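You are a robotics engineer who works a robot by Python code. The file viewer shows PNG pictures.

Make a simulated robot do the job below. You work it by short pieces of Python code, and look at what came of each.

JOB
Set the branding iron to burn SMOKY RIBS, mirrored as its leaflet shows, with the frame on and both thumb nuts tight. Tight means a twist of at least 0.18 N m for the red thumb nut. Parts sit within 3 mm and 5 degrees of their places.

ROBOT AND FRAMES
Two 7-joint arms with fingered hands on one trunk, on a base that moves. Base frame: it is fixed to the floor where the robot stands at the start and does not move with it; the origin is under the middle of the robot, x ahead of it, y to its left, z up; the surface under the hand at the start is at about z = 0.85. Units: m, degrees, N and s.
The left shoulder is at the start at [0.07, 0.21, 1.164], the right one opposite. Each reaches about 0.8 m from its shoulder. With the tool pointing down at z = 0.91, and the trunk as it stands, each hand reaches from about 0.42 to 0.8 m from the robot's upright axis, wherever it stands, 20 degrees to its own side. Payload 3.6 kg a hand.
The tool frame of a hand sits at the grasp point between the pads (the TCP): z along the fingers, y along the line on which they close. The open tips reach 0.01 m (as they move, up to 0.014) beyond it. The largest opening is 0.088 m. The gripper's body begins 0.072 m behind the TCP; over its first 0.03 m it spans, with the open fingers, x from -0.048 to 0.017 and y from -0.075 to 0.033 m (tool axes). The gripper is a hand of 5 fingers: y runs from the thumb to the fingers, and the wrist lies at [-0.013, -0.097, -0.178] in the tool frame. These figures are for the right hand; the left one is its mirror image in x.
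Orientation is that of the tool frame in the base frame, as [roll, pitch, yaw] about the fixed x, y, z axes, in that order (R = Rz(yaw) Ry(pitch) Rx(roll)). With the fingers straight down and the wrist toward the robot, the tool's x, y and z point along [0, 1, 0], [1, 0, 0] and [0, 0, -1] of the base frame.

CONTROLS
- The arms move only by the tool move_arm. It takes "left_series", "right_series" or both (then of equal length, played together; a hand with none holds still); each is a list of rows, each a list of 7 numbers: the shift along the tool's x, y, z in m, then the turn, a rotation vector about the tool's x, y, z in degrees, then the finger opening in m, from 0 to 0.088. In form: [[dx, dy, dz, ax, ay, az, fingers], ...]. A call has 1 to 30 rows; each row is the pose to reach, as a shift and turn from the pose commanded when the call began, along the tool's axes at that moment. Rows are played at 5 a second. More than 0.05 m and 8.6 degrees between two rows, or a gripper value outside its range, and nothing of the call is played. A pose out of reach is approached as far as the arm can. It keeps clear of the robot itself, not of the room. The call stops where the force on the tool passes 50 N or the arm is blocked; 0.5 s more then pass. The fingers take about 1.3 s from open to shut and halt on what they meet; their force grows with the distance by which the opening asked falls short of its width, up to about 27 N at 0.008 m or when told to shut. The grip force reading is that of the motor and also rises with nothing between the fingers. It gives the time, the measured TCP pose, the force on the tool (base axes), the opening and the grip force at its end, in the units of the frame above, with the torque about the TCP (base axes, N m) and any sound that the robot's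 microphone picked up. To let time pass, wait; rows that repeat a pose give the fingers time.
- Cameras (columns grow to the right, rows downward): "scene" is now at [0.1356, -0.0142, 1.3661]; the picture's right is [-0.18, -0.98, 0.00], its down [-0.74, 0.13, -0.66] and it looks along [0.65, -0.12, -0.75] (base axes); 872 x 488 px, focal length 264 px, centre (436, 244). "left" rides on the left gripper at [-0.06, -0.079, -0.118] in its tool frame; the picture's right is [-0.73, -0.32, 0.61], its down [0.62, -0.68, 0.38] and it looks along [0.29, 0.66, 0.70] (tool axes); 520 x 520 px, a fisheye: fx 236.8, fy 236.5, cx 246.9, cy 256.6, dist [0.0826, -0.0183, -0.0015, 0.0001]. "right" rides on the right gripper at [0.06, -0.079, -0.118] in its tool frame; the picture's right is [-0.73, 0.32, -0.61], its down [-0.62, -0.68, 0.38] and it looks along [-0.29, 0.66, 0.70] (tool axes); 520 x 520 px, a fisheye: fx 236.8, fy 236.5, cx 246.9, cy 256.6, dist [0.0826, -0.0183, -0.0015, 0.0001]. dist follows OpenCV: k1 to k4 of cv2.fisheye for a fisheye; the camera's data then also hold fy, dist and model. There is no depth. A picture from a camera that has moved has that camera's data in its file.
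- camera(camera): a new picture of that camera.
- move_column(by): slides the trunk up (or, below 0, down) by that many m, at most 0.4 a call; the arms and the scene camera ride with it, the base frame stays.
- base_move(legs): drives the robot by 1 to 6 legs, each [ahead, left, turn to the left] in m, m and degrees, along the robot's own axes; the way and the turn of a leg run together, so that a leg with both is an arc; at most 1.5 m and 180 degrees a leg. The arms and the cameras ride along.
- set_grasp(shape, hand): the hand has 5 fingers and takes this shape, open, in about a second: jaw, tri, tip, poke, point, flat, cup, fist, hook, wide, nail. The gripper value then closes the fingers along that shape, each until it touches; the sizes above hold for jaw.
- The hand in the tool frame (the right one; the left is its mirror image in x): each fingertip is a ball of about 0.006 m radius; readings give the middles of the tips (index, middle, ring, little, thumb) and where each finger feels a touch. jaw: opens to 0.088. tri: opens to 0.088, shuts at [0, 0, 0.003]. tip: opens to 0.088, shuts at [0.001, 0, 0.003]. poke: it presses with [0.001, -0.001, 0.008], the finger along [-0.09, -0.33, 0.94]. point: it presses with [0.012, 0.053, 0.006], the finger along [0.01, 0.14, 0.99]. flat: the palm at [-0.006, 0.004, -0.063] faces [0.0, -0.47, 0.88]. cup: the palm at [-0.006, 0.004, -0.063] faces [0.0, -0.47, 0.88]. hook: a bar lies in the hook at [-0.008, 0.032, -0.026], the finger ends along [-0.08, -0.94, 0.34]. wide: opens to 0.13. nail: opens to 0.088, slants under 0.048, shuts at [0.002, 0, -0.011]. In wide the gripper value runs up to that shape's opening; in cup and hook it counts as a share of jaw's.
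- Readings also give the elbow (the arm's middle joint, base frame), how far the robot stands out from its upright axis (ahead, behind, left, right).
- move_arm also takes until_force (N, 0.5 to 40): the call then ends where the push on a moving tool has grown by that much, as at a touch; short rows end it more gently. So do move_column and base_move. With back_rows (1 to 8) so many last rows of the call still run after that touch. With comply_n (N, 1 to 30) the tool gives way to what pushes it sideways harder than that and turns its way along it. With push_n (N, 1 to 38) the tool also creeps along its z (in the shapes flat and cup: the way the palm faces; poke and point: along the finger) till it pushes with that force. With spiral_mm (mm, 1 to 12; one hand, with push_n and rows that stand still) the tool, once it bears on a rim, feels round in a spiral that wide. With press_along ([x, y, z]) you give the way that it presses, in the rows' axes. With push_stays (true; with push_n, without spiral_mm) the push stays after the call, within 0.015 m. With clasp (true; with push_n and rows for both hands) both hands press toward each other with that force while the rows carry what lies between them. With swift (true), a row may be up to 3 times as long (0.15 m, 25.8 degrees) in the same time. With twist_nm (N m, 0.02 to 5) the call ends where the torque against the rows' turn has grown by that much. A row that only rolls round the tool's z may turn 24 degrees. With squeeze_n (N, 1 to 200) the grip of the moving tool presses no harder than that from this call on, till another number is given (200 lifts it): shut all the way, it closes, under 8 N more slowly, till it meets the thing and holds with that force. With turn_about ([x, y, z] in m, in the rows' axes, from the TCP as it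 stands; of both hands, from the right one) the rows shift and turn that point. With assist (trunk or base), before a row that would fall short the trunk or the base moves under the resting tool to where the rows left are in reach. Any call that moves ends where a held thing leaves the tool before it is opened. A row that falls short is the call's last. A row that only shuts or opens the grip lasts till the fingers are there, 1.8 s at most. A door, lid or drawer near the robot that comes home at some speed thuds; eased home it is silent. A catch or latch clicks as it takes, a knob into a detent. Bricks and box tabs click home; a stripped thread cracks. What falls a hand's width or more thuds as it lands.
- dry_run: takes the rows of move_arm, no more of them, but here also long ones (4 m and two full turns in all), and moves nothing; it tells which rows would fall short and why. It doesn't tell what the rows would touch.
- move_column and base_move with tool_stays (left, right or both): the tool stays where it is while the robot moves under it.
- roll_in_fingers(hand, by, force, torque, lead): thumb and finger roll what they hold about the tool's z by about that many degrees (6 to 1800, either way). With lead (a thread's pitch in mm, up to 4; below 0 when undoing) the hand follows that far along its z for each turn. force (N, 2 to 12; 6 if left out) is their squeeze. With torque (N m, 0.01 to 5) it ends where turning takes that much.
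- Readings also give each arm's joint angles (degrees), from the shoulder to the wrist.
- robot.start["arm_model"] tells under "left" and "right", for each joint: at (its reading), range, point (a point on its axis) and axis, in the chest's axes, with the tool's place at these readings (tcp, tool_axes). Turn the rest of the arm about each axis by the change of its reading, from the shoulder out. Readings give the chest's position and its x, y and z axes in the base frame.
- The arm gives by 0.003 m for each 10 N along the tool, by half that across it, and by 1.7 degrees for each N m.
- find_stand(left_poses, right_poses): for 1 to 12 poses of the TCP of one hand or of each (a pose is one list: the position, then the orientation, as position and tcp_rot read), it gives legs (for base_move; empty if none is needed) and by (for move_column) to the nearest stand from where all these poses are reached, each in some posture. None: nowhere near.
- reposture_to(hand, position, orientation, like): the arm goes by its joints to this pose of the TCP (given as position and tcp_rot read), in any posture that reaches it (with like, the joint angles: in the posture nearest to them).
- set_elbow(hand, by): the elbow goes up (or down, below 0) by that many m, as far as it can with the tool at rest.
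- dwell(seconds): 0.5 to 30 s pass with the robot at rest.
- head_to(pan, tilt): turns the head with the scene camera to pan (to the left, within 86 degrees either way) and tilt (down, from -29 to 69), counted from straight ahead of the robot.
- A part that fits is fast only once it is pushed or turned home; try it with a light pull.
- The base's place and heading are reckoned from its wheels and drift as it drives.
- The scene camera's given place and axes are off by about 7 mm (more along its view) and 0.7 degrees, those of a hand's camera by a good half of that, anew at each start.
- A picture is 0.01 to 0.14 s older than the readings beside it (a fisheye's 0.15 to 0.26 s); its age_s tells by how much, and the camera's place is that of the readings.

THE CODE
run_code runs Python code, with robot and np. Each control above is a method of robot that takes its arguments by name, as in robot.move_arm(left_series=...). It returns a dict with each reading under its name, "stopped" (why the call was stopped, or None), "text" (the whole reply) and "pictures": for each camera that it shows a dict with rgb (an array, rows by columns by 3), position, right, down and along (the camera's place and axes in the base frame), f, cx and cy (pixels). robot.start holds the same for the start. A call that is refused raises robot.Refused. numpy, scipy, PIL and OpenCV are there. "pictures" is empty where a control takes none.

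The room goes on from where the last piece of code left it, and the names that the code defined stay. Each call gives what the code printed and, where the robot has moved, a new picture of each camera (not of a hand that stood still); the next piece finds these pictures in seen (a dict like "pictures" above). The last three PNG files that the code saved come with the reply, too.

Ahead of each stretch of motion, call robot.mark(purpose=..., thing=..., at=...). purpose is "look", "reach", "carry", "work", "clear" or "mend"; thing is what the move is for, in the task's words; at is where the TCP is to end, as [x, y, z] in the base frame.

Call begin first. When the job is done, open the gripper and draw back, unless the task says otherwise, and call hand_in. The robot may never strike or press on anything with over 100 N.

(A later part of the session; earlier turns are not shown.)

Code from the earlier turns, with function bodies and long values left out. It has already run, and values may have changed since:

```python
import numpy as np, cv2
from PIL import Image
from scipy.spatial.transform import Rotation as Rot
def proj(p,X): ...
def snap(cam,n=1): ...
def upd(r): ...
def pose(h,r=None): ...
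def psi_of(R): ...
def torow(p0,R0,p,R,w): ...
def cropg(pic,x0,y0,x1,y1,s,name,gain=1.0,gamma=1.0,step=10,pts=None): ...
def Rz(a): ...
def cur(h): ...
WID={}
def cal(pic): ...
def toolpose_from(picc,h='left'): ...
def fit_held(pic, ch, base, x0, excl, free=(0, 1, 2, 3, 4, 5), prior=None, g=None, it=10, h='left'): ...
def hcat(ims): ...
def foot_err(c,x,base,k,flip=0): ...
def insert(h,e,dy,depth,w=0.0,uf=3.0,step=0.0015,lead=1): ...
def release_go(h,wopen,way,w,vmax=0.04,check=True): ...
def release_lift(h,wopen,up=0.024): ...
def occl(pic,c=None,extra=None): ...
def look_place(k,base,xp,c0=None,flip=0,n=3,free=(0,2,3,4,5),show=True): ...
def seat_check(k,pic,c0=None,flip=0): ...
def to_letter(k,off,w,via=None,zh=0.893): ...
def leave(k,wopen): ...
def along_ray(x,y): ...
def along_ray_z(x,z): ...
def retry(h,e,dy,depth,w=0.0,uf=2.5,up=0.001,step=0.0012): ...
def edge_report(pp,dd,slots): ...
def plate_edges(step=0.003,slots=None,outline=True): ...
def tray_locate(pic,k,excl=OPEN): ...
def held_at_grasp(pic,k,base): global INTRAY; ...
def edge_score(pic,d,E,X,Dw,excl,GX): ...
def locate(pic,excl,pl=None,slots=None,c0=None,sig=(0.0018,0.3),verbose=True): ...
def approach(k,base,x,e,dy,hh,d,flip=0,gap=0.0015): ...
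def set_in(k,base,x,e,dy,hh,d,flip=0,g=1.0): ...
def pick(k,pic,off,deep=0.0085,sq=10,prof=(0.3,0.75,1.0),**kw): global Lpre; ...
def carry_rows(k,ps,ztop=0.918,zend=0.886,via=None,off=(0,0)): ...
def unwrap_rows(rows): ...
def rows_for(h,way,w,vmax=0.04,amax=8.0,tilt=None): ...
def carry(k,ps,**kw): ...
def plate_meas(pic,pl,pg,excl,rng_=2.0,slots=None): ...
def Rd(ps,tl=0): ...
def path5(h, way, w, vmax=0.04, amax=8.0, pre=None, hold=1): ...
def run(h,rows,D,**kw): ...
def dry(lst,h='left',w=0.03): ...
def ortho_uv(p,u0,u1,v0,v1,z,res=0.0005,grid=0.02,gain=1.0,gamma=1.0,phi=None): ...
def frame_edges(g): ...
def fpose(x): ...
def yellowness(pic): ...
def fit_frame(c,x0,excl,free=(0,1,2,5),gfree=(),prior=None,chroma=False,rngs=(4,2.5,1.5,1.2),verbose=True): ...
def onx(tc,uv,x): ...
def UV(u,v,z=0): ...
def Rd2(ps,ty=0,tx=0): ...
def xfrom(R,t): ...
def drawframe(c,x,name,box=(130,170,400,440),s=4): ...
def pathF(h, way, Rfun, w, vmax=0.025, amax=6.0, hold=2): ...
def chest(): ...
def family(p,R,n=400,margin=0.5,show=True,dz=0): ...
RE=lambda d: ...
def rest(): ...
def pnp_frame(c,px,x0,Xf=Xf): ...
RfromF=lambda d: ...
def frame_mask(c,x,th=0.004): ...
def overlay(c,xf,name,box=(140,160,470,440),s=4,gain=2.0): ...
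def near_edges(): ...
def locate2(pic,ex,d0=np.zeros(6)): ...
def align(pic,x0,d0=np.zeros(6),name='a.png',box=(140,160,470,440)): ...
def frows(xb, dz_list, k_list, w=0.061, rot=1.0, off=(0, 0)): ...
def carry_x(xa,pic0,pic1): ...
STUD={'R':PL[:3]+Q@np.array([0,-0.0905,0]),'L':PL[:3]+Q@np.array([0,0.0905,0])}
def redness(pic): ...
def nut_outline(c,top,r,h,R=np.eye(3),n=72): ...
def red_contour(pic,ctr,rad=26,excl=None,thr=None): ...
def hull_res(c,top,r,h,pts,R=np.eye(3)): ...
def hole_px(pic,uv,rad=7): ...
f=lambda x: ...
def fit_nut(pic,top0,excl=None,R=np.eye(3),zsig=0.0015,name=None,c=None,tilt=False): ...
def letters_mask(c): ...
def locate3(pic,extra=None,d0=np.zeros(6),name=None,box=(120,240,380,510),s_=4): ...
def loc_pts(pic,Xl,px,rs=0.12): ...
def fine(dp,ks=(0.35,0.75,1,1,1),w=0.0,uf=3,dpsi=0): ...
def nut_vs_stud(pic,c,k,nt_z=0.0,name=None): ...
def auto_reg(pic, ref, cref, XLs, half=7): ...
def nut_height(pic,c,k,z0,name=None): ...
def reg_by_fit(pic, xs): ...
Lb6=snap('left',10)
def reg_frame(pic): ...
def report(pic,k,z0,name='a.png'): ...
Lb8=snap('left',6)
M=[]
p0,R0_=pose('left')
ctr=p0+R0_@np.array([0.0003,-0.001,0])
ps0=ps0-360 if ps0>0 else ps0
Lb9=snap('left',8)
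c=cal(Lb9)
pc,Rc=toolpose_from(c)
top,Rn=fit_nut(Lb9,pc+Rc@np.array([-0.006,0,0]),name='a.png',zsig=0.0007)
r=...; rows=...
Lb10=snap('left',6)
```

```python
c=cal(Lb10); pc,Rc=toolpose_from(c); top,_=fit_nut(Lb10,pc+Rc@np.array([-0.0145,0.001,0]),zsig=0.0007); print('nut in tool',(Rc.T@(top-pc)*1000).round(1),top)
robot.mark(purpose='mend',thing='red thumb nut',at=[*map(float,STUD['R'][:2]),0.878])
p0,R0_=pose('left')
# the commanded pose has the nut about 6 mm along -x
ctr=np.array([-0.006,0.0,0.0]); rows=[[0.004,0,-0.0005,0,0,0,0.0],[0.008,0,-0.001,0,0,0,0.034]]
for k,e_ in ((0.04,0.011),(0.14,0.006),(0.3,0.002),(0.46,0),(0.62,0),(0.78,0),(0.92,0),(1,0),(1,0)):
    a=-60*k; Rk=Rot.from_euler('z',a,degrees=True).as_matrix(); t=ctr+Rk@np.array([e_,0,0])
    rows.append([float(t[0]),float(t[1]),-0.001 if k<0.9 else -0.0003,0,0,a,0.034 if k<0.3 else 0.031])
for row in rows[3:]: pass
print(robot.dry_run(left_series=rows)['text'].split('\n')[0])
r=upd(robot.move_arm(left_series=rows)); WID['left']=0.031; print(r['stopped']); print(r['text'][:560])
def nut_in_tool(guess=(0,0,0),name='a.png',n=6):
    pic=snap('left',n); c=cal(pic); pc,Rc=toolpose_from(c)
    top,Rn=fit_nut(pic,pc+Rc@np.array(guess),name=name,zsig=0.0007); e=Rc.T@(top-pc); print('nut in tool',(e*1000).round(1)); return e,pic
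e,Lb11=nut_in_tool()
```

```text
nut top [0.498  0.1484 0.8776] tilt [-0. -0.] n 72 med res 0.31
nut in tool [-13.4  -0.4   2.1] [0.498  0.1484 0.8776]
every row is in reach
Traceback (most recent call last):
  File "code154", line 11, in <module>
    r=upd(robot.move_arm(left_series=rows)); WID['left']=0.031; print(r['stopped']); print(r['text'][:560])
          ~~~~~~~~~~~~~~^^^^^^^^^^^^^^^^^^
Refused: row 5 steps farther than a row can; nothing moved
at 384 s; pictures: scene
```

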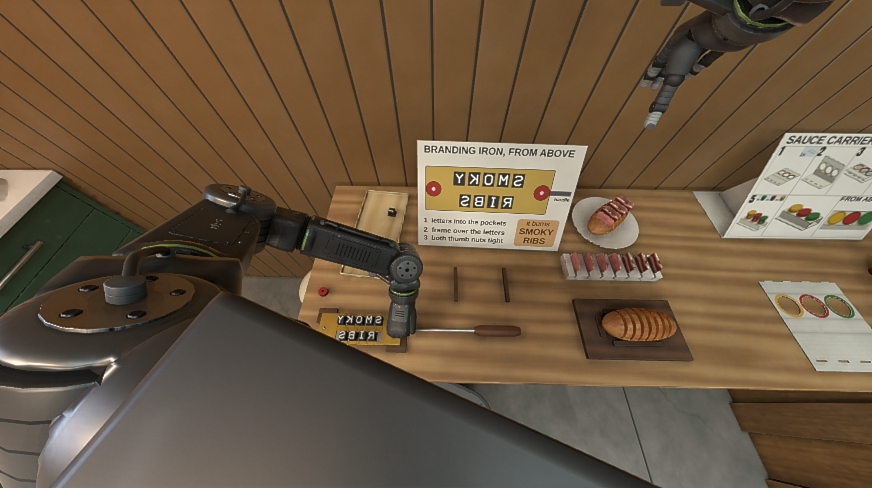

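```python
ctr=np.array([-0.006,0.0,0.0]); rows=[[0.004,0,-0.0005,0,0,0,0.0],[0.008,0,-0.001,0,0,0,0.034]]
for a,e_ in ((2,0.011),(8,0.006),(15.5,0.002),(23.5,0),(31.5,0),(39.5,0),(47.5,0),(55,0),(60,0),(60,0)):
    Rk=Rot.from_euler('z',-a,degrees=True).as_matrix(); t=ctr+Rk@np.array([e_,0,0])
    rows.append([float(t[0]),float(t[1]),-0.001 if a<50 else -0.0003,0,0,float(-a),0.034 if a<20 else 0.031])
r=upd(robot.move_arm(left_series=rows)); WID['left']=0.031; print(r['stopped']); print(r['text'][:560])
def nut_in_tool(guess=(0,0,0),name='a.png',n=6):
    pic=snap('left',n); c=cal(pic); pc,Rc=toolpose_from(c)
    top,Rn=fit_nut(pic,pc+Rc@np.array(guess),name=name,zsig=0.0007); e=Rc.T@(top-pc); print('nut in tool',(e*1000).round(1)); return e,pic
e,Lb11=nut_in_tool()
```

```text
None
time_s: 386.5
left_position: [0.5014, 0.1475, 0.8788]
left_tcp_rot: [179.4, 0.2, -51.8]
left_ft_force: [-0.6, -0.3, 0.0]
left_moment: [0.0, 0.04, 0.02]
left_width: 0.0309
left_finger_force: 0.0
left_shape: tip
left_fingertips: [[-0.0004, 0.0215, 0.0027], [0.008, -0.0042, -0.0398], [0.021, -0.0046, -0.0469], [0.0302, -0.0075, -0.052], [-0.0001, -0.0224, 0.0035]]
left_joint angles: [35.2, 64.1, -93.0, 112.9, 85.8, -34.1, -74.1]
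left_elbow: [0.6083, 0.4254, 1.242]
right_position: [0.5988, -0.2755, 1.3413]
right_tcp_rot: [-179.9, 0.1, 54.7]
right_ft_force: [
nut top [0.5005 0.1489 0.8779] tilt [ 0. -0.] n 72 med res 0.24
nut in tool [-0.5 -0.7  0.7]
at 386 s; pictures: scene, left, a.png
```

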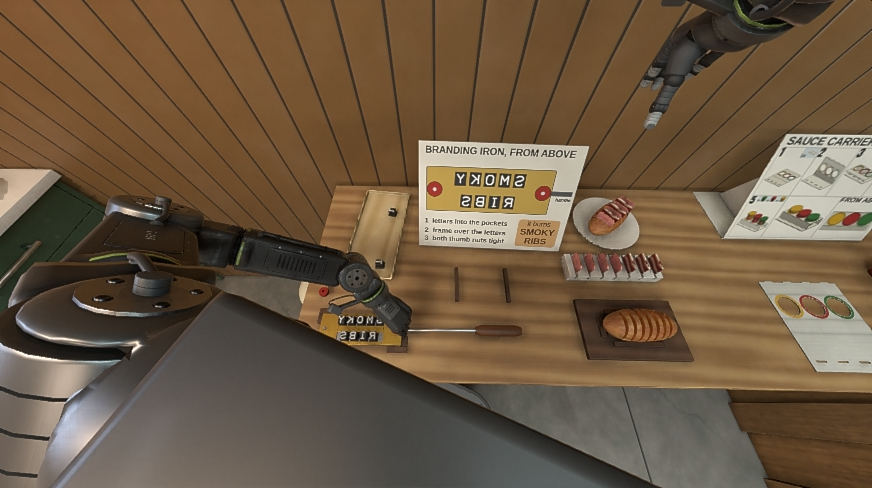

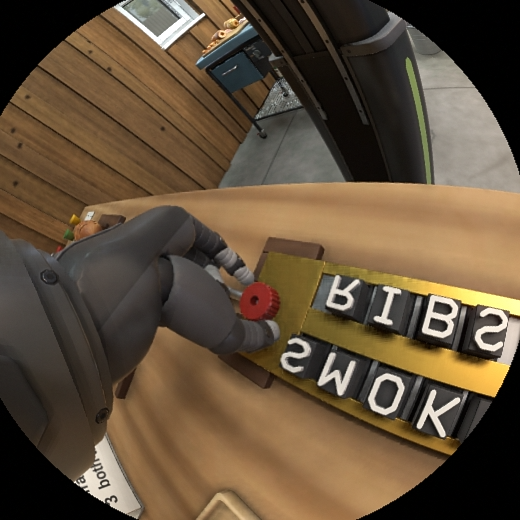

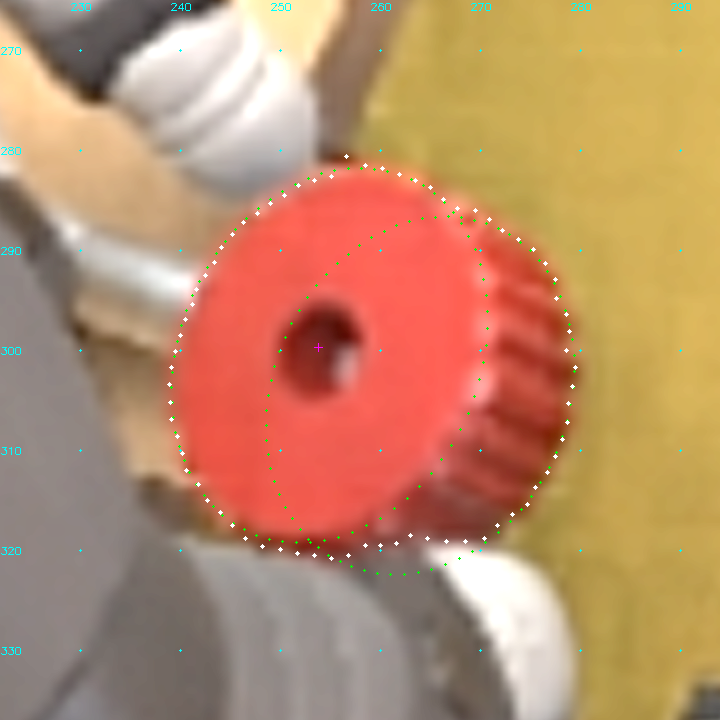

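```python
robot.mark(purpose='work',thing='red thumb nut',at=[*map(float,STUD['R'][:2]),0.878])
LOG=[]
def tw_state(r,tag=''):
    p,R=pose('left',r); F=R.T@np.array(r.get('left_mean force') or r['left_ft_force']); M=R.T@np.array(r['left_moment']); T=np.array(r['left_fingertips']); tc=r.get('left_touch')
    print(tag,'psi %.1f'%psi_of(R),'F',F.round(1),'Mz %.2f'%-M[2],'grip',r['left_finger_force'],'w',r['left_width'],'idx',(T[0]*1e3).round(1),'th',(T[4]*1e3).round(1),'touch',None if tc is None else [tc[0],tc[4]],r['stopped'])
    LOG.append((psi_of(R),F,-M[2],T)); return F,-M[2],T
def tw_step(dth,piv,shift=(0,0),rate=3.0,still=2,**kw):
    n=max(int(np.ceil(abs(dth)/rate)),1); rows=[]; piv=np.array([piv[0],piv[1],0.])
    for i in range(1,n+1):
        a=dth*i/n; t=piv-Rot.from_euler('z',a,degrees=True).as_matrix()@piv+np.r_[shift,0]*i/n
        rows.append([float(t[0]),float(t[1]),0.0,0,0,float(a),0.0])
    r=upd(robot.move_arm(left_series=rows+[list(rows[-1])]*still,**kw)); return tw_state(r)
r=upd(robot.move_arm(left_series=[[-0.0003,-0.0005,0.0006,0,0,0,0.0]]*3,squeeze_n=12)); WID['left']=0.0
F,M,T=tw_state(r,'shut')
F,M,T=tw_step(12,(0,0.007))
F,M,T=tw_step(9,(-0.002,0.007),shift=np.clip(F[:2]*0.0003,-0.0015,0.0015))
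```

```text
shut psi -141.8 F [0.5 0.2 0.1] Mz 0.02 grip 12.0 w 0.0199 idx [-0.7 15.1  3.7] th [ -0.1 -17.2   1.7] touch [[0.0, 0.0119, 0.004], [-0.0004, -0.0136, 0.0023]] None
 psi -153.7 F [ 1.2 -0.4 -0.5] Mz 0.18 grip 12.3 w 0.017 idx [-1.7 14.1  3.3] th [ -2.6 -13.4   1.8] touch [[-0.0019, 0.0129, 0.0032], [-0.0029, -0.0126, 0.0022]] None
 psi -162.6 F [-2.  -0.6 -0.1] Mz 0.20 grip 11.8 w 0.016 idx [-0.2 13.4  2.8] th [ -4.5 -12.6   2.5] touch [[0.0006, 0.0132, 0.0024], [-0.0041, -0.0125, 0.0023]] None
at 391 s; pictures: scene, left
```

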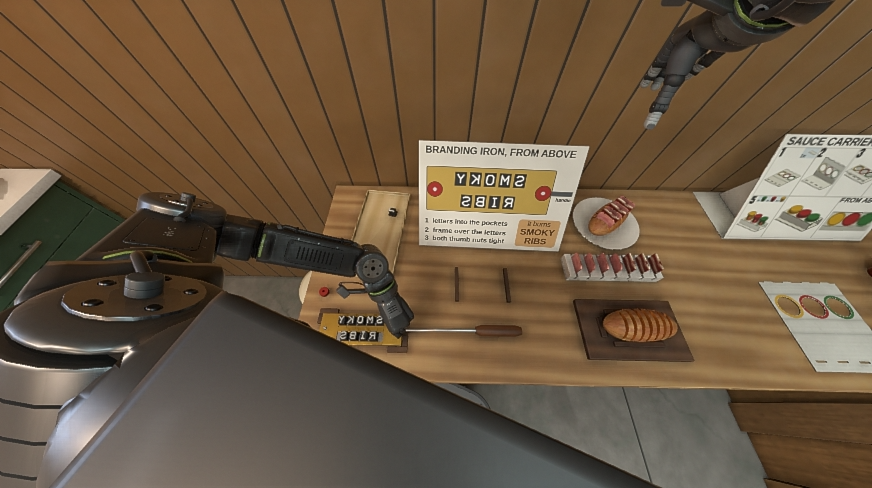

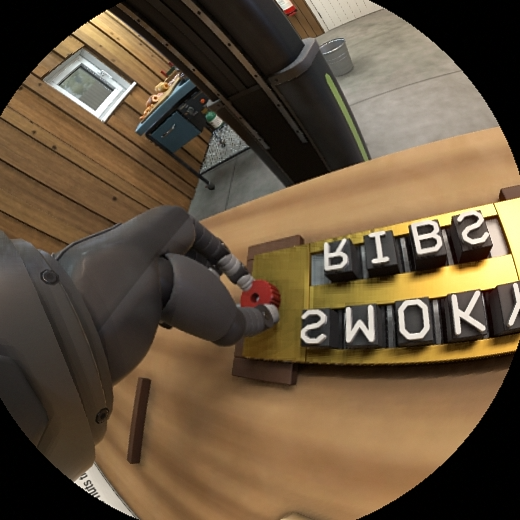

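```python
F,M,T=tw_step(6,(-0.002,0.005),shift=(-0.0003,0),rate=2,squeeze_n=15)
for i in range(2):
    r=upd(robot.dwell(seconds=0.5)); F,M,T=tw_state(r,'dwell')
print([l for l in r['text'].split('\n') if 'sound' in l or 'heard' in l])
```

```text
psi -169.1 F [ 4.2  9.  -0.3] Mz 0.09 grip 14.6 w 0.0121 idx [-5.2  8.8  3. ] th [ 5.4  0.8 -3.4] touch [[-0.0058, 0.0095, 0.0031], [0.0048, -0.0021, 0.0031]] None
dwell psi -169.0 F [ 7.3  8.6 -0.4] Mz 0.14 grip 15.1 w 0.0111 idx [-5.2  8.8  3. ] th [ 5.4  0.8 -3.4] touch [[-0.006, 0.0097, 0.0035], [0.0049, -0.0024, 0.0026]] None
dwell psi -169.0 F [ 7.4  8.4 -0.2] Mz 0.08 grip 14.8 w 0.0111 idx [-5.2  8.8  3. ] th [ 5.4  0.8 -3.4] touch [[-0.0066, 0.0081, 0.0022], [0.005, -0.0019, 0.0031]] None
[]
at 394 s; pictures: scene, right, left
```

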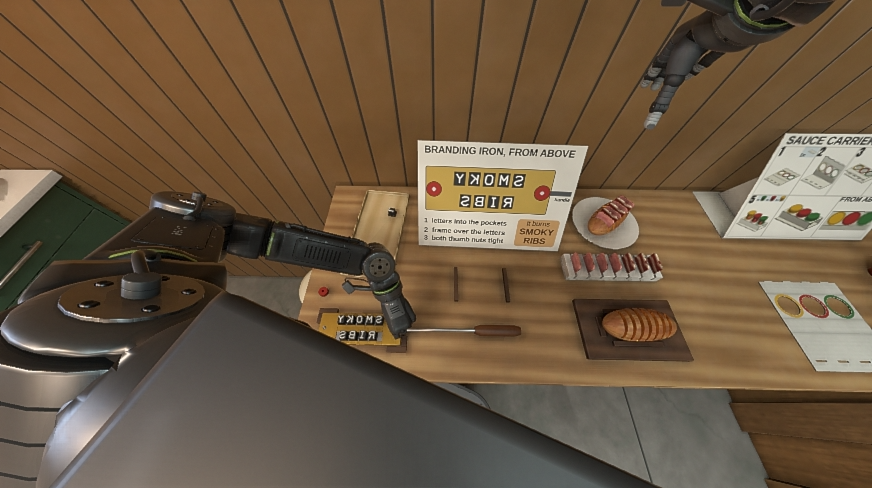

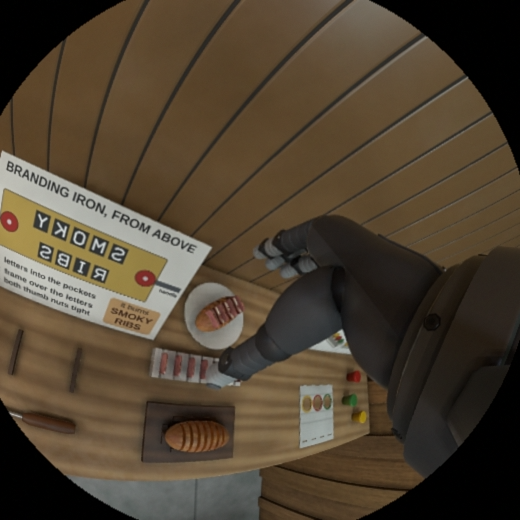

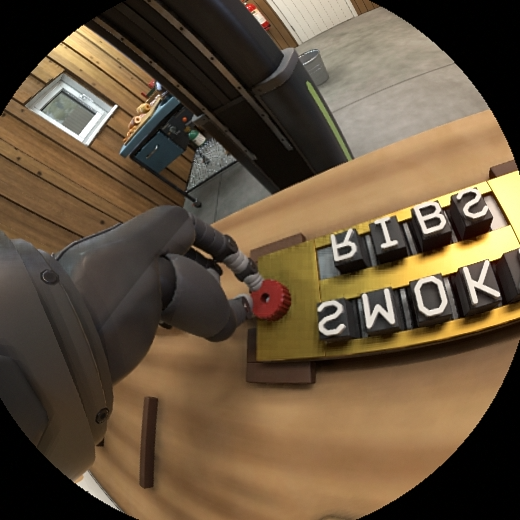

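```python
e,Lb12=nut_in_tool((-0.008,-0.003,0),name=None,n=8)
def unwrap_nut(pic,guess,a0=0,a1=360):
    c=cal(pic); pc,Rc=toolpose_from(c); top,_=fit_nut(pic,pc+Rc@np.array(guess),zsig=0.0007)
    A=np.radians(np.arange(a0,a1,0.25)); Z=np.arange(0.003,-0.0115,-0.0001); AA,ZZ=np.meshgrid(A,Z)
    rr=np.where(ZZ>0,0.0126-ZZ,0.0126); X=top+np.stack([rr*np.cos(AA),rr*np.sin(AA),np.minimum(ZZ,0)],-1); uv=proj(c,X).astype(np.float32)
    im=cv2.remap(pic['rgb'],uv[...,0],uv[...,1],cv2.INTER_CUBIC); v=c['position']-top; ca=np.degrees(np.arctan2(v[1],v[0]))%360
    im=(np.clip(im/255.*1.7,0,1)**0.8*255).astype(np.uint8).copy()
    for a in range(a0,a1,15): cv2.line(im,(int((a-a0)*4),0),(int((a-a0)*4),12),(0,255,255),1); cv2.putText(im,str(a),(int((a-a0)*4)+2,22),0,0.35,(0,255,255),1)
    print('camera bearing',round(ca)); return im
ims=[unwrap_nut(p_,g_,0,240) for p_,g_ in ((Lb6,(0,0,0)),(Lb9,(-0.007,0,0)),(Lb10,(-0.0134,0,0.001)),(Lb11,(0,0,0)),(Lb12,(-0.008,-0.003,0)))]
Image.fromarray(np.vstack(ims)).save('a.png')
```

```text
nut top [0.5008 0.1492 0.877 ] tilt [ 0. -0.] n 72 med res 0.51
nut in tool [-7.7 -3.6  1.5]
nut top [0.5002 0.1482 0.8768] tilt [ 0. -0.] n 72 med res 0.24
camera bearing 67
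nut top [0.5003 0.1487 0.8785] tilt [0. 0.] n 72 med res 0.2
camera bearing 61
nut top [0.498  0.1484 0.8776] tilt [-0. -0.] n 72 med res 0.35
camera bearing 9
nut top [0.5005 0.1489 0.8779] tilt [ 0. -0.] n 72 med res 0.24
camera bearing 74
nut top [0.5008 0.1492 0.877 ] tilt [ 0. -0.] n 72 med res 0.51
camera bearing 45
at 394 s; pictures: a.png
```

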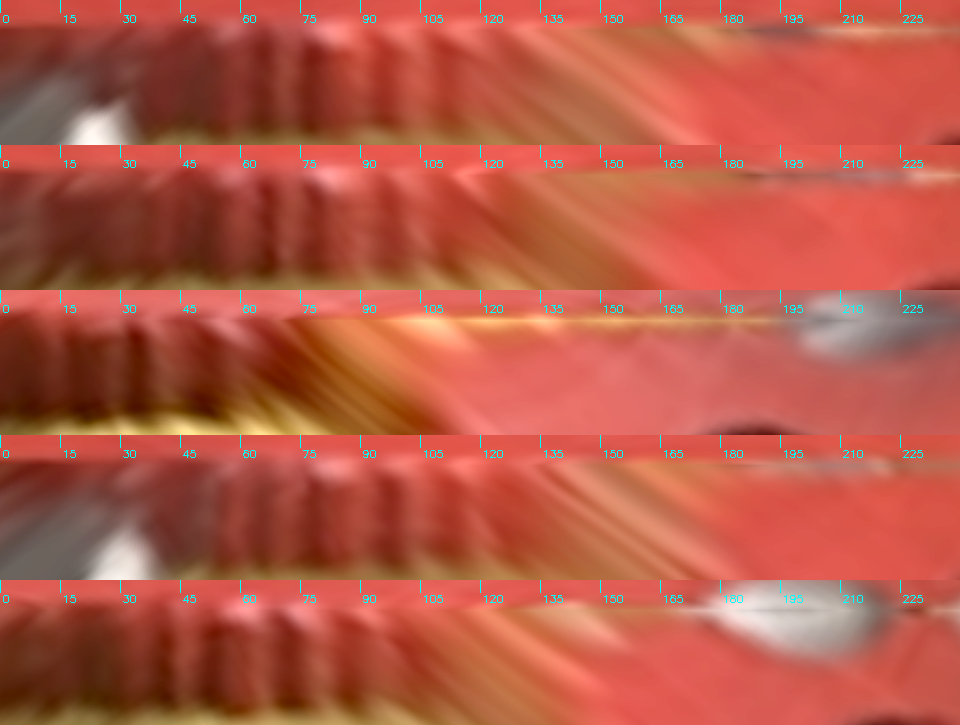

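```python
rows=[[0.003,0.001,-0.0003,0,0,0,0.0],[0.006,0.001,-0.0005,0,0,0,0.031],[0.003,0,-0.0005,-0.7,0,-4,0.031],[-0.001,0,-0.0003,-1.5,0,-9,0.031],[-0.003,0,0,-2,0,-13,0.031],[-0.0033,0,0.0003,-2,0,-14,0.031],[-0.0033,0,0.0003,-2,0,-14,0.031]]
r=upd(robot.move_arm(left_series=rows)); WID['left']=0.031; print(r['stopped']); print(r['text'][:560])
e,Lb13=nut_in_tool()
```

```text
None
time_s: 395.5
left_position: [0.5029, 0.148, 0.8792]
left_tcp_rot: [177.6, 0.2, -64.9]
left_ft_force: [0.0, 0.1, 1.3]
left_moment: [0.03, -0.05, -0.01]
left_width: 0.0312
left_finger_force: 0.0
left_shape: tip
left_fingertips: [[-0.0005, 0.0221, 0.0026], [0.0086, -0.0034, -0.0399], [0.0209, -0.0054, -0.0467], [0.0322, -0.0064, -0.0523], [0.0006, -0.0199, 0.0013]]
left_touch: [-, -, -, -, [-0.003, -0.0198, 0.0079]]
left_joint angles: [36.3, 61.2, -91.5, 109.1, 93.2, -44.1, -89.4]
left_elbow: [0.6141, 0.4133, 1.2347]
right_position: [0.5989, -0.2764, 1.340
nut top [0.5004 0.1502 0.8775] tilt [ 0. -0.] n 72 med res 0.23
nut in tool [-0.6 -0.1  0.4]
at 396 s; pictures: scene, left, a.png
```

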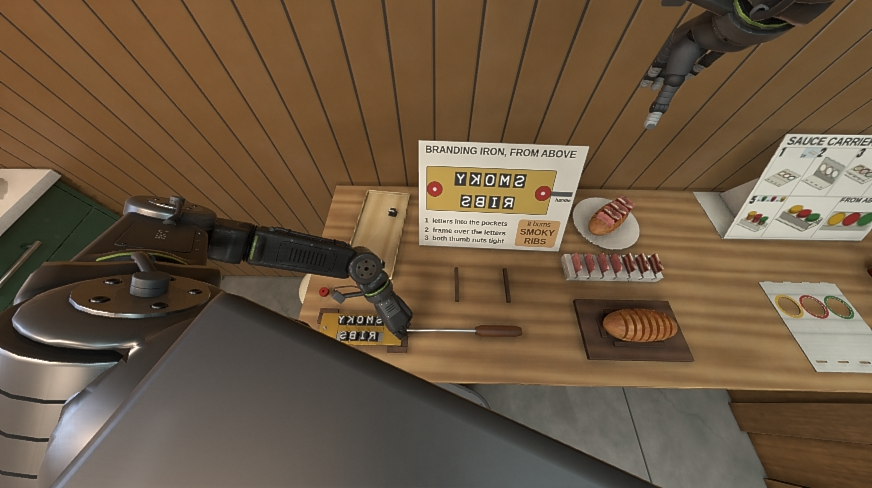

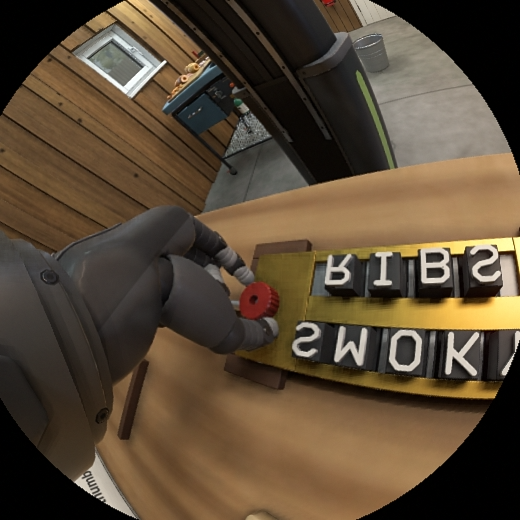

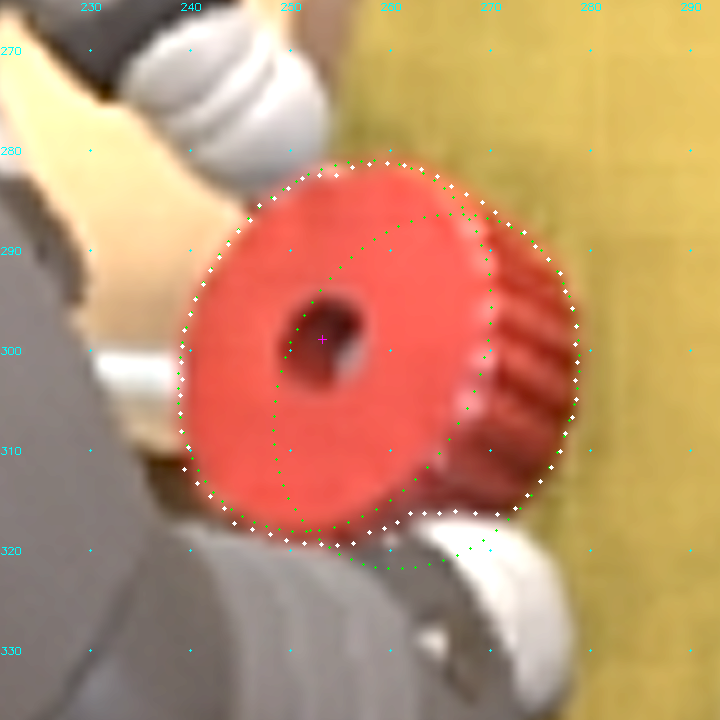

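```python
r=upd(robot.move_arm(left_series=[[-0.0003,0,0.0008,0,0,0,0.0]]*3,squeeze_n=12)); WID['left']=0.0
F,M,T=tw_state(r,'shut')
F,M,T=tw_step(12,(0,0.005),shift=(0,-0.001))
```

```text
shut psi -155.1 F [-1.   0.1 -5.1] Mz -0.03 grip 12.3 w 0.0223 idx [-0.2 15.2  3.4] th [  0.1 -17.5   1.8] touch [[0.0003, 0.0127, 0.003], [-0.0015, -0.0149, 0.0046]] None
 psi -166.6 F [-0.2 -0.2 -3.5] Mz 0.08 grip 11.9 w 0.0224 idx [-0.2 15.2  3.4] th [ -3.2 -16.    2.7] touch [[0.0, 0.0128, 0.0035], [-0.0029, -0.0138, 0.004]] None
at 399 s; pictures: scene, left
```

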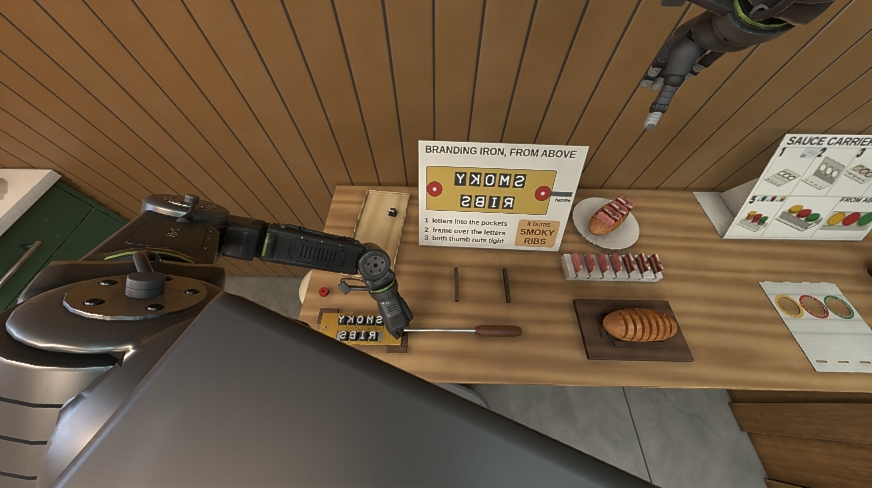

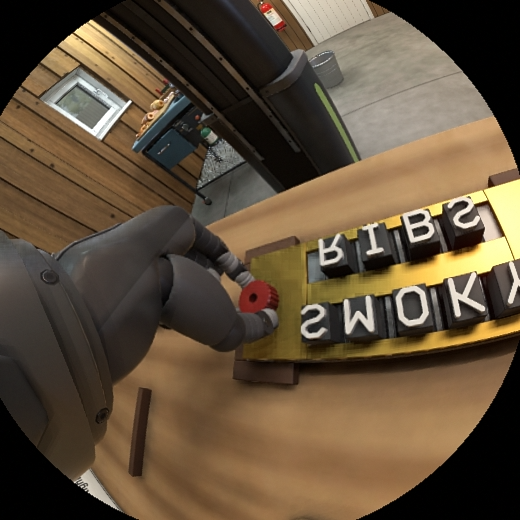

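```python
def tw_step(dth,piv,shift=(0,0,0),rate=3.0,still=2,**kw):
    n=max(int(np.ceil(abs(dth)/rate)),1); rows=[]; piv=np.array([piv[0],piv[1],0.]); shift=np.r_[shift,0][:3]
    for i in range(1,n+1):
        a=dth*i/n; t=piv-Rot.from_euler('z',a,degrees=True).as_matrix()@piv+shift*i/n
        rows.append([*map(float,t),0,0,float(a),0.0])
    r=upd(robot.move_arm(left_series=rows+[list(rows[-1])]*still,**kw)); return tw_state(r)
F,M,T=tw_step(8,(-0.0015,0.004),shift=(0,-0.0012,-0.0007))
```

```text
psi -174.5 F [-0.3  1.5 -1.4] Mz 0.23 grip 12.3 w 0.0229 idx [-1.4 16.3  3.2] th [ -3.3 -14.3   1.4] touch [[-0.0001, 0.0147, 0.0032], [-0.0024, -0.0122, 0.0021]] None
at 400 s; pictures: scene, left
```

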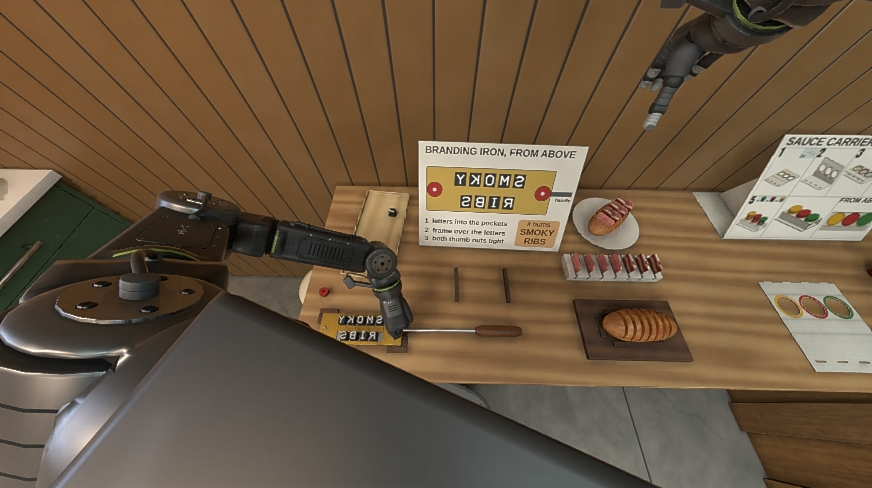

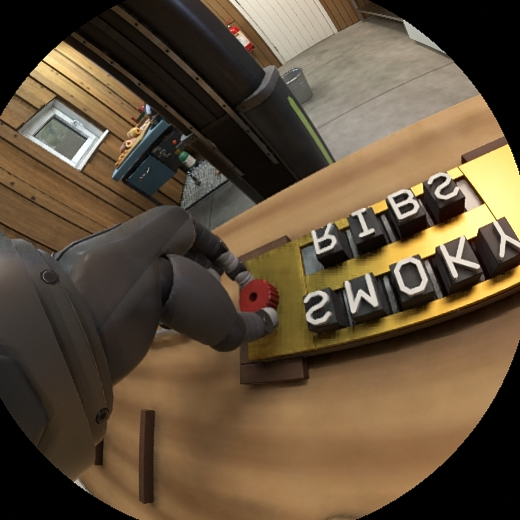

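```python
F,M,T=tw_step(5,(-0.0015,0.002),shift=(0,-0.0012,-0.0002),rate=2.5)
for i in range(2):
    r=upd(robot.dwell(seconds=0.5)); F,M,T=tw_state(r,'dwell')
print([l for l in r['text'].split('\n') if 'sound' in l or 'heard' in l])
```

```text
psi -179.7 F [ 7.3  4.9 -0.2] Mz -0.02 grip 11.9 w 0.0207 idx [-0.4 16.1  2.6] th [  6.4 -11.    0.2] touch [[-0.0005, 0.0131, 0.0032], [0.0036, -0.0079, 0.0004]] None
dwell psi -179.8 F [8.4 5.4 0.4] Mz 0.02 grip 12.2 w 0.0204 idx [-0.4 16.1  2.6] th [  5.8 -10.4   0. ] touch [[-0.001, 0.0124, 0.0019], [0.0043, -0.0073, 0.0011]] None
dwell psi -179.8 F [9.2 5.2 0.5] Mz -0.05 grip 11.9 w 0.0208 idx [-0.4 16.1  2.6] th [  6.  -11.4   0.4] touch [[-0.0015, 0.0133, 0.0028], [0.0035, -0.009, 0.0009]] None
[]
at 402 s; pictures: scene, left
```

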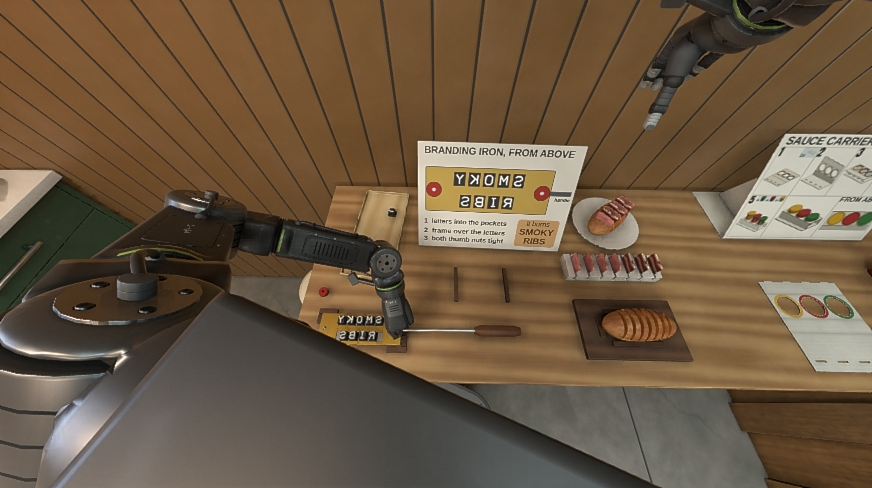

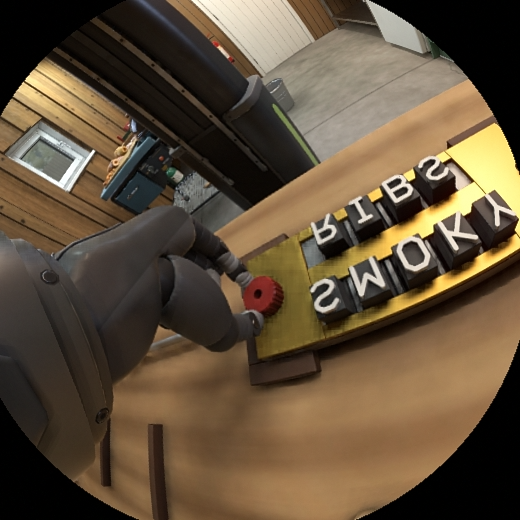

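```python
e,Lb14=nut_in_tool((-0.005,0.001,0),name=None,n=10)
def knurl(pic,guess,per=None):
    c=cal(pic); pc,Rc=toolpose_from(c); top,_=fit_nut(pic,pc+Rc@np.array(guess),zsig=0.0007)
    v=c['position']-top; ca=np.degrees(np.arctan2(v[1],v[0]))%360
    A=np.arange(ca-8,ca+42,0.25); Z=np.arange(-0.003,-0.0085,-0.0003); AA,ZZ=np.meshgrid(np.radians(A),Z)
    uv=proj(c,top+np.stack([0.0125*np.cos(AA),0.0125*np.sin(AA),ZZ],-1)).astype(np.float32)
    I=np.log(cv2.remap(pic['rgb'],uv[...,0],uv[...,1],cv2.INTER_CUBIC).astype(float).sum(-1).mean(0)); I-=np.polyval(np.polyfit(A-ca,I,2),A-ca); w=np.hanning(len(A))**0.5
    out={}
    for n in (30,32,34,36):
        z=np.sum(w*I*np.exp(-1j*np.radians(A)*n))/w.sum(); out[n]=(round(abs(z)*100,1),round(float((-np.angle(z)/n*180/np.pi)%(360/n)),1))
    print('   bearing',round(ca),out)
for nm,p_,g_ in (('before 1',Lb6,(0,0,0)),('after 1',Lb9,(-0.007,0,0)),('after 2a',Lb10,(-0.0134,0,0.001)),('after 2',Lb11,(0,0,0)),('after 3a',Lb12,(-0.008,-0.003,0)),('after 3',Lb13,(0,0,0)),('after 4',Lb14,(-0.005,0.001,0))):
    print(nm,end=' '); knurl(p_,g_)
```

```text
nut top [0.5009 0.1497 0.8772] tilt [-0. -0.] n 72 med res 0.32
nut in tool [-4.8  1.5  0.5]
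before 1 nut top [0.5002 0.1482 0.8768] tilt [ 0. -0.] n 72 med res 0.24
   bearing 67 {30: (np.float64(2.3), 0.3), 32: (np.float64(2.9), 3.8), 34: (np.float64(4.0), 7.8), 36: (np.float64(4.3), 1.7)}
after 1 nut top [0.5003 0.1487 0.8785] tilt [0. 0.] n 72 med res 0.2
   bearing 61 {30: (np.float64(6.3), 1.0), 32: (np.float64(5.8), 5.1), 34: (np.float64(5.6), 8.9), 36: (np.float64(5.1), 2.4)}
after 2a nut top [0.498  0.1484 0.8776] tilt [-0. -0.] n 72 med res 0.35
   bearing 9 {30: (np.float64(8.4), 4.0), 32: (np.float64(5.7), 5.7), 34: (np.float64(3.4), 7.6), 36: (np.float64(2.5), 9.8)}
after 2 nut top [0.5005 0.1489 0.8779] tilt [ 0. -0.] n 72 med res 0.24
   bearing 74 {30: (np.float64(2.2), 8.0), 32: (np.float64(2.9), 2.9), 34: (np.float64(3.4), 8.3), 36: (np.float64(3.2), 2.8)}
after 3a nut top [0.5008 0.1492 0.877 ] tilt [ 0. -0.] n 72 med res 0.51
   bearing 45 {30: (np.float64(2.6), 8.8), 32: (np.float64(5.3), 0.8), 34: (np.float64(6.4), 4.3), 36: (np.float64(6.0), 7.3)}
after 3 nut top [0.5004 0.1502 0.8775] tilt [ 0. -0.] n 72 med res 0.23
   bearing 59 {30: (np.float64(6.5), 6.4), 32: (np.float64(3.9), 10.9), 34: (np.float64(1.8), 4.3), 36: (np.float64(0.3), 7.8)}
after 4 nut top [0.5009 0.1497 0.8772] tilt [-0. -0.] n 72 med res 0.32
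   bearing 34 {30: (np.float64(8.7), 10.7), 32: (np.float64(7.9), 1.2), 34: (np.float64(7.5), 3.6), 36: (np.float64(6.6), 5.9)}
at 402 s; pictures: none, as the robot has not moved
```

```python
rows=[[0.002,0.001,-0.0003,0,0,0,0.0],[0.003,0.001,-0.0005,0,0,0,0.031],[0.001,0.0015,-0.0003,0,0,-3,0.031],[-0.0015,0.003,0,0,0,-6,0.031],[-0.002,0.003,0.0004,0,0,-7,0.031],[-0.002,0.003,0.0004,0,0,-7,0.031]]
r=upd(robot.move_arm(left_series=rows)); WID['left']=0.031; print(r['stopped']); print(r['text'][:560])
e,Lb15=nut_in_tool()
```

```text
None
time_s: 404.1
left_position: [0.503, 0.1525, 0.8775]
left_tcp_rot: [177.8, -0.6, -82.9]
left_ft_force: [-0.9, 0.3, 1.8]
left_moment: [-0.03, -0.01, -0.01]
left_width: 0.0299
left_finger_force: 0.1
left_shape: tip
left_fingertips: [[0.0006, 0.0216, 0.002], [0.0073, -0.0032, -0.0443], [0.0212, -0.005, -0.0504], [0.0305, -0.0057, -0.0558], [0.0024, -0.0207, 0.0001]]
left_touch: [-, -, -, -, [0.0007, -0.0218, 0.0092]]
left_joint angles: [40.2, 56.9, -93.7, 106.6, 92.7, -54.9, -100.7]
left_elbow: [0.6207, 0.388, 1.2248]
right_position: [0.5982, -0.2761, 1.340
nut top [0.4997 0.1495 0.8778] tilt [0. 0.] n 72 med res 0.23
nut in tool [0.9 1.4 0.1]
at 404 s; pictures: scene, left, a.png
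```

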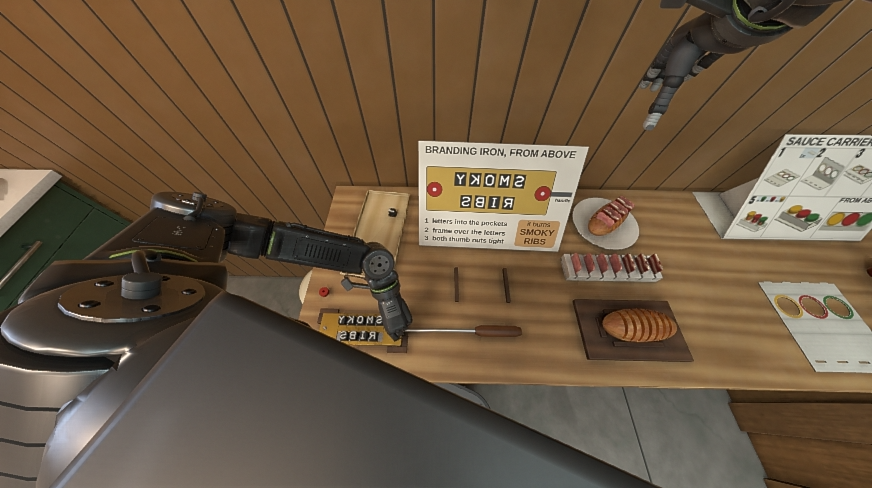

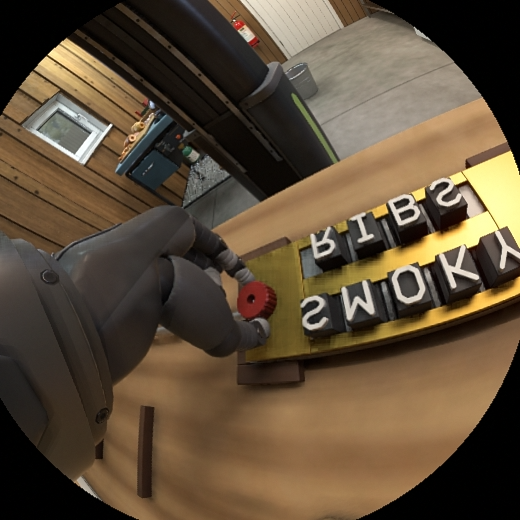

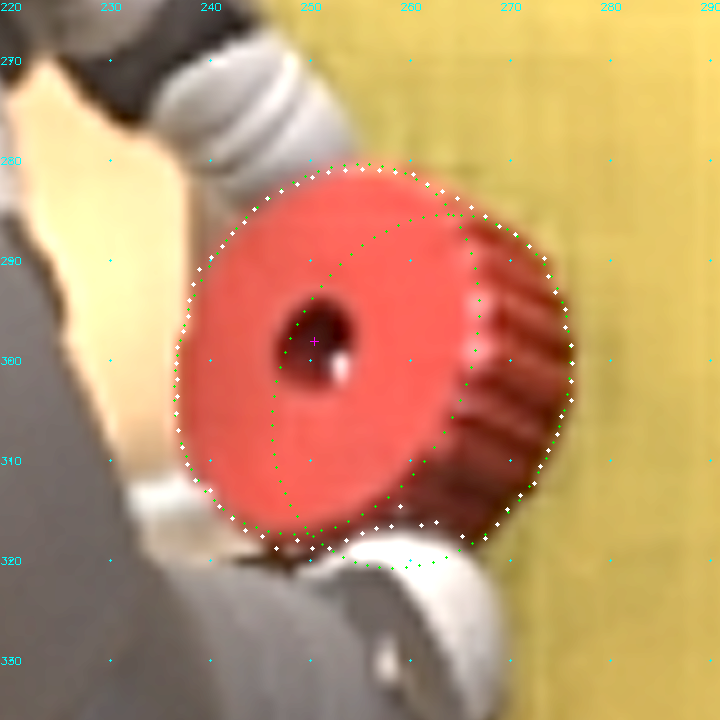

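```python
rows=[[0.0004,0,-0.0016,0,0,0,0.031],[0.0007,0,-0.0016,0,0,0,0.031],[0.0007,0,-0.0016,0,0,0,0.031],[0.0007,0,-0.0002,0,0,0,0.031],[0.0007,0,0,0,0,0,0.031]]
r=upd(robot.move_arm(left_series=rows)); print(r['stopped']); print(r['text'][:560])
e,Lb16=nut_in_tool()
```

```text
None
time_s: 405.7
left_position: [0.5034, 0.1524, 0.8776]
left_tcp_rot: [177.9, -0.7, -82.7]
left_ft_force: [-0.1, 0.5, 2.6]
left_moment: [0.01, -0.08, 0.06]
left_width: 0.031
left_finger_force: 0.1
left_shape: tip
left_fingertips: [[0.0006, 0.0216, 0.002], [0.0085, -0.0024, -0.0426], [0.0208, -0.0058, -0.0491], [0.0319, -0.007, -0.0545], [0.0023, -0.0211, 0.0014]]
left_touch: [-, -, -, -, [-0.0014, -0.0225, 0.0096]]
left_joint angles: [40.3, 56.8, -93.6, 106.7, 92.5, -54.9, -100.6]
left_elbow: [0.6207, 0.388, 1.2248]
right_position: [0.5984, -0.2759, 1.3406
nut top [0.4998 0.1497 0.8777] tilt [ 0. -0.] n 72 med res 0.21
nut in tool [0.6 1.6 0.4]
at 406 s; pictures: scene, a.png
```

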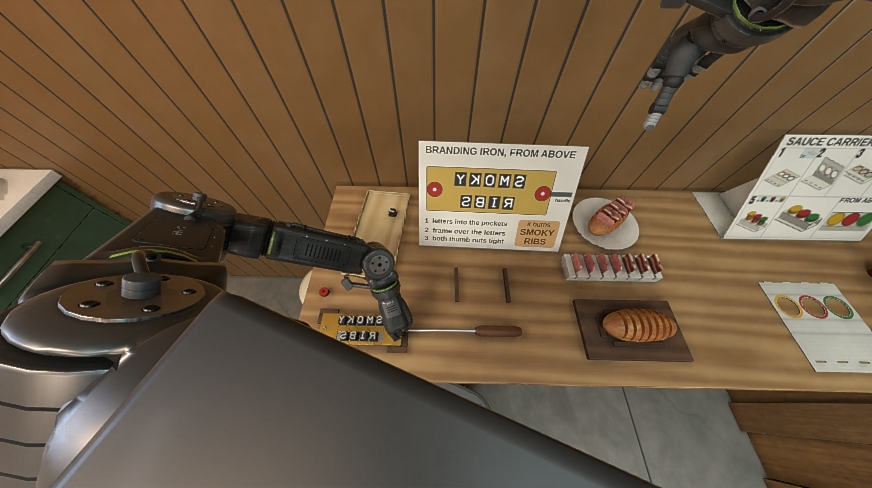

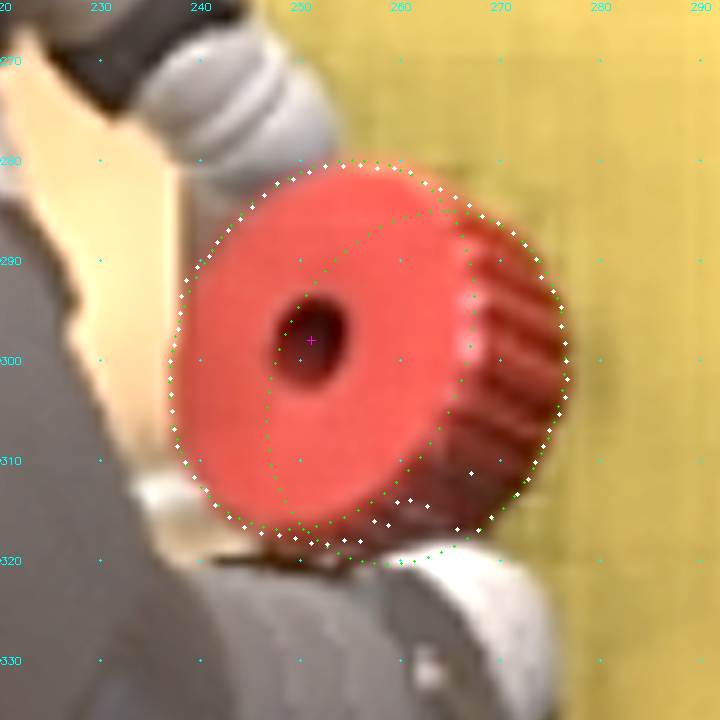

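```python
r=upd(robot.move_arm(left_series=[[0,0,0.0002,0,0,0,0.0]]*2,squeeze_n=12)); WID['left']=0.0
F,M,T=tw_state(r,'shut')
F,M,T=tw_step(4,(0,0),shift=(-0.0008,-0.003,-0.0004),rate=1.4,squeeze_n=15)
```

```text
shut psi -172.8 F [ 1.1 -1.  -4.4] Mz 0.07 grip 11.4 w 0.0203 idx [-0.2 16.8  3.2] th [  1.4 -16.3   2.3] touch [[-0.0009, 0.0138, 0.0027], [0.0002, -0.013, 0.0047]] None
 psi -176.6 F [ 2.8  3.  -3.1] Mz 0.08 grip 15.2 w 0.0193 idx [-0.2 16.8  3.2] th [ -0.3 -15.1   1.6] touch [[0.0011, 0.0143, 0.003], [-0.001, -0.0124, 0.0039]] None
at 409 s; pictures: scene, left
```

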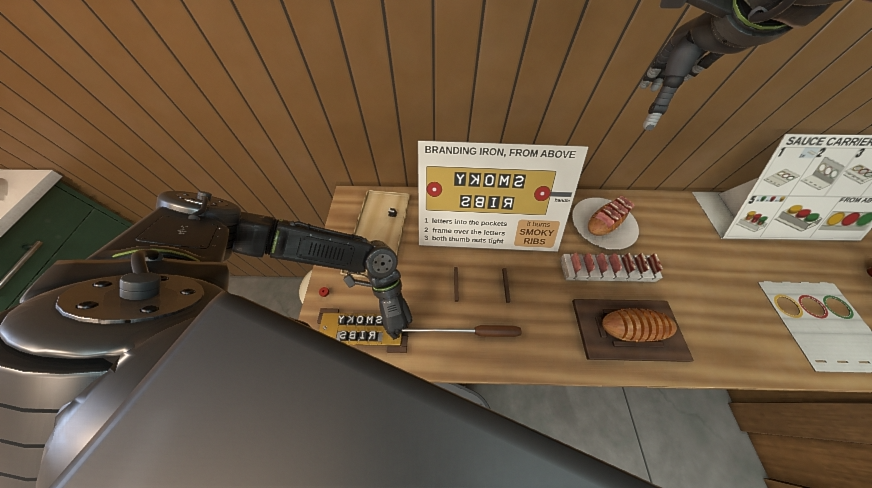

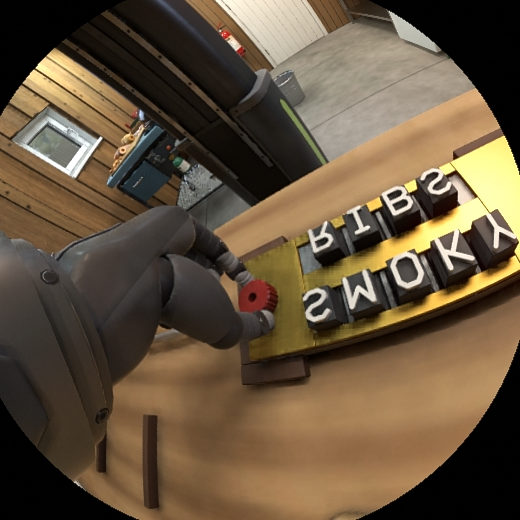

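```python
F,M,T=tw_step(7,(0,0.001),shift=(-0.0018,-0.003,-0.0006),rate=1.5,squeeze_n=16)
r=upd(robot.dwell(seconds=0.5)); F,M,T=tw_state(r,'dwell')
```

```text
psi 176.5 F [3.4 5.7 0.4] Mz 0.04 grip 16.1 w 0.0192 idx [ 1.3 19.3  4.4] th [  1.2 -13.2   2.2] touch [[0.0017, 0.0165, 0.0029], [0.0007, -0.0093, 0.0015]] None
dwell psi 176.4 F [3.4 6.2 0.5] Mz 0.08 grip 15.8 w 0.0192 idx [ 1.3 19.3  4.4] th [  1.2 -13.2   2.2] touch [[0.0016, 0.0156, 0.003], [0.0009, -0.0089, 0.0019]] None
at 411 s; pictures: scene, left
```

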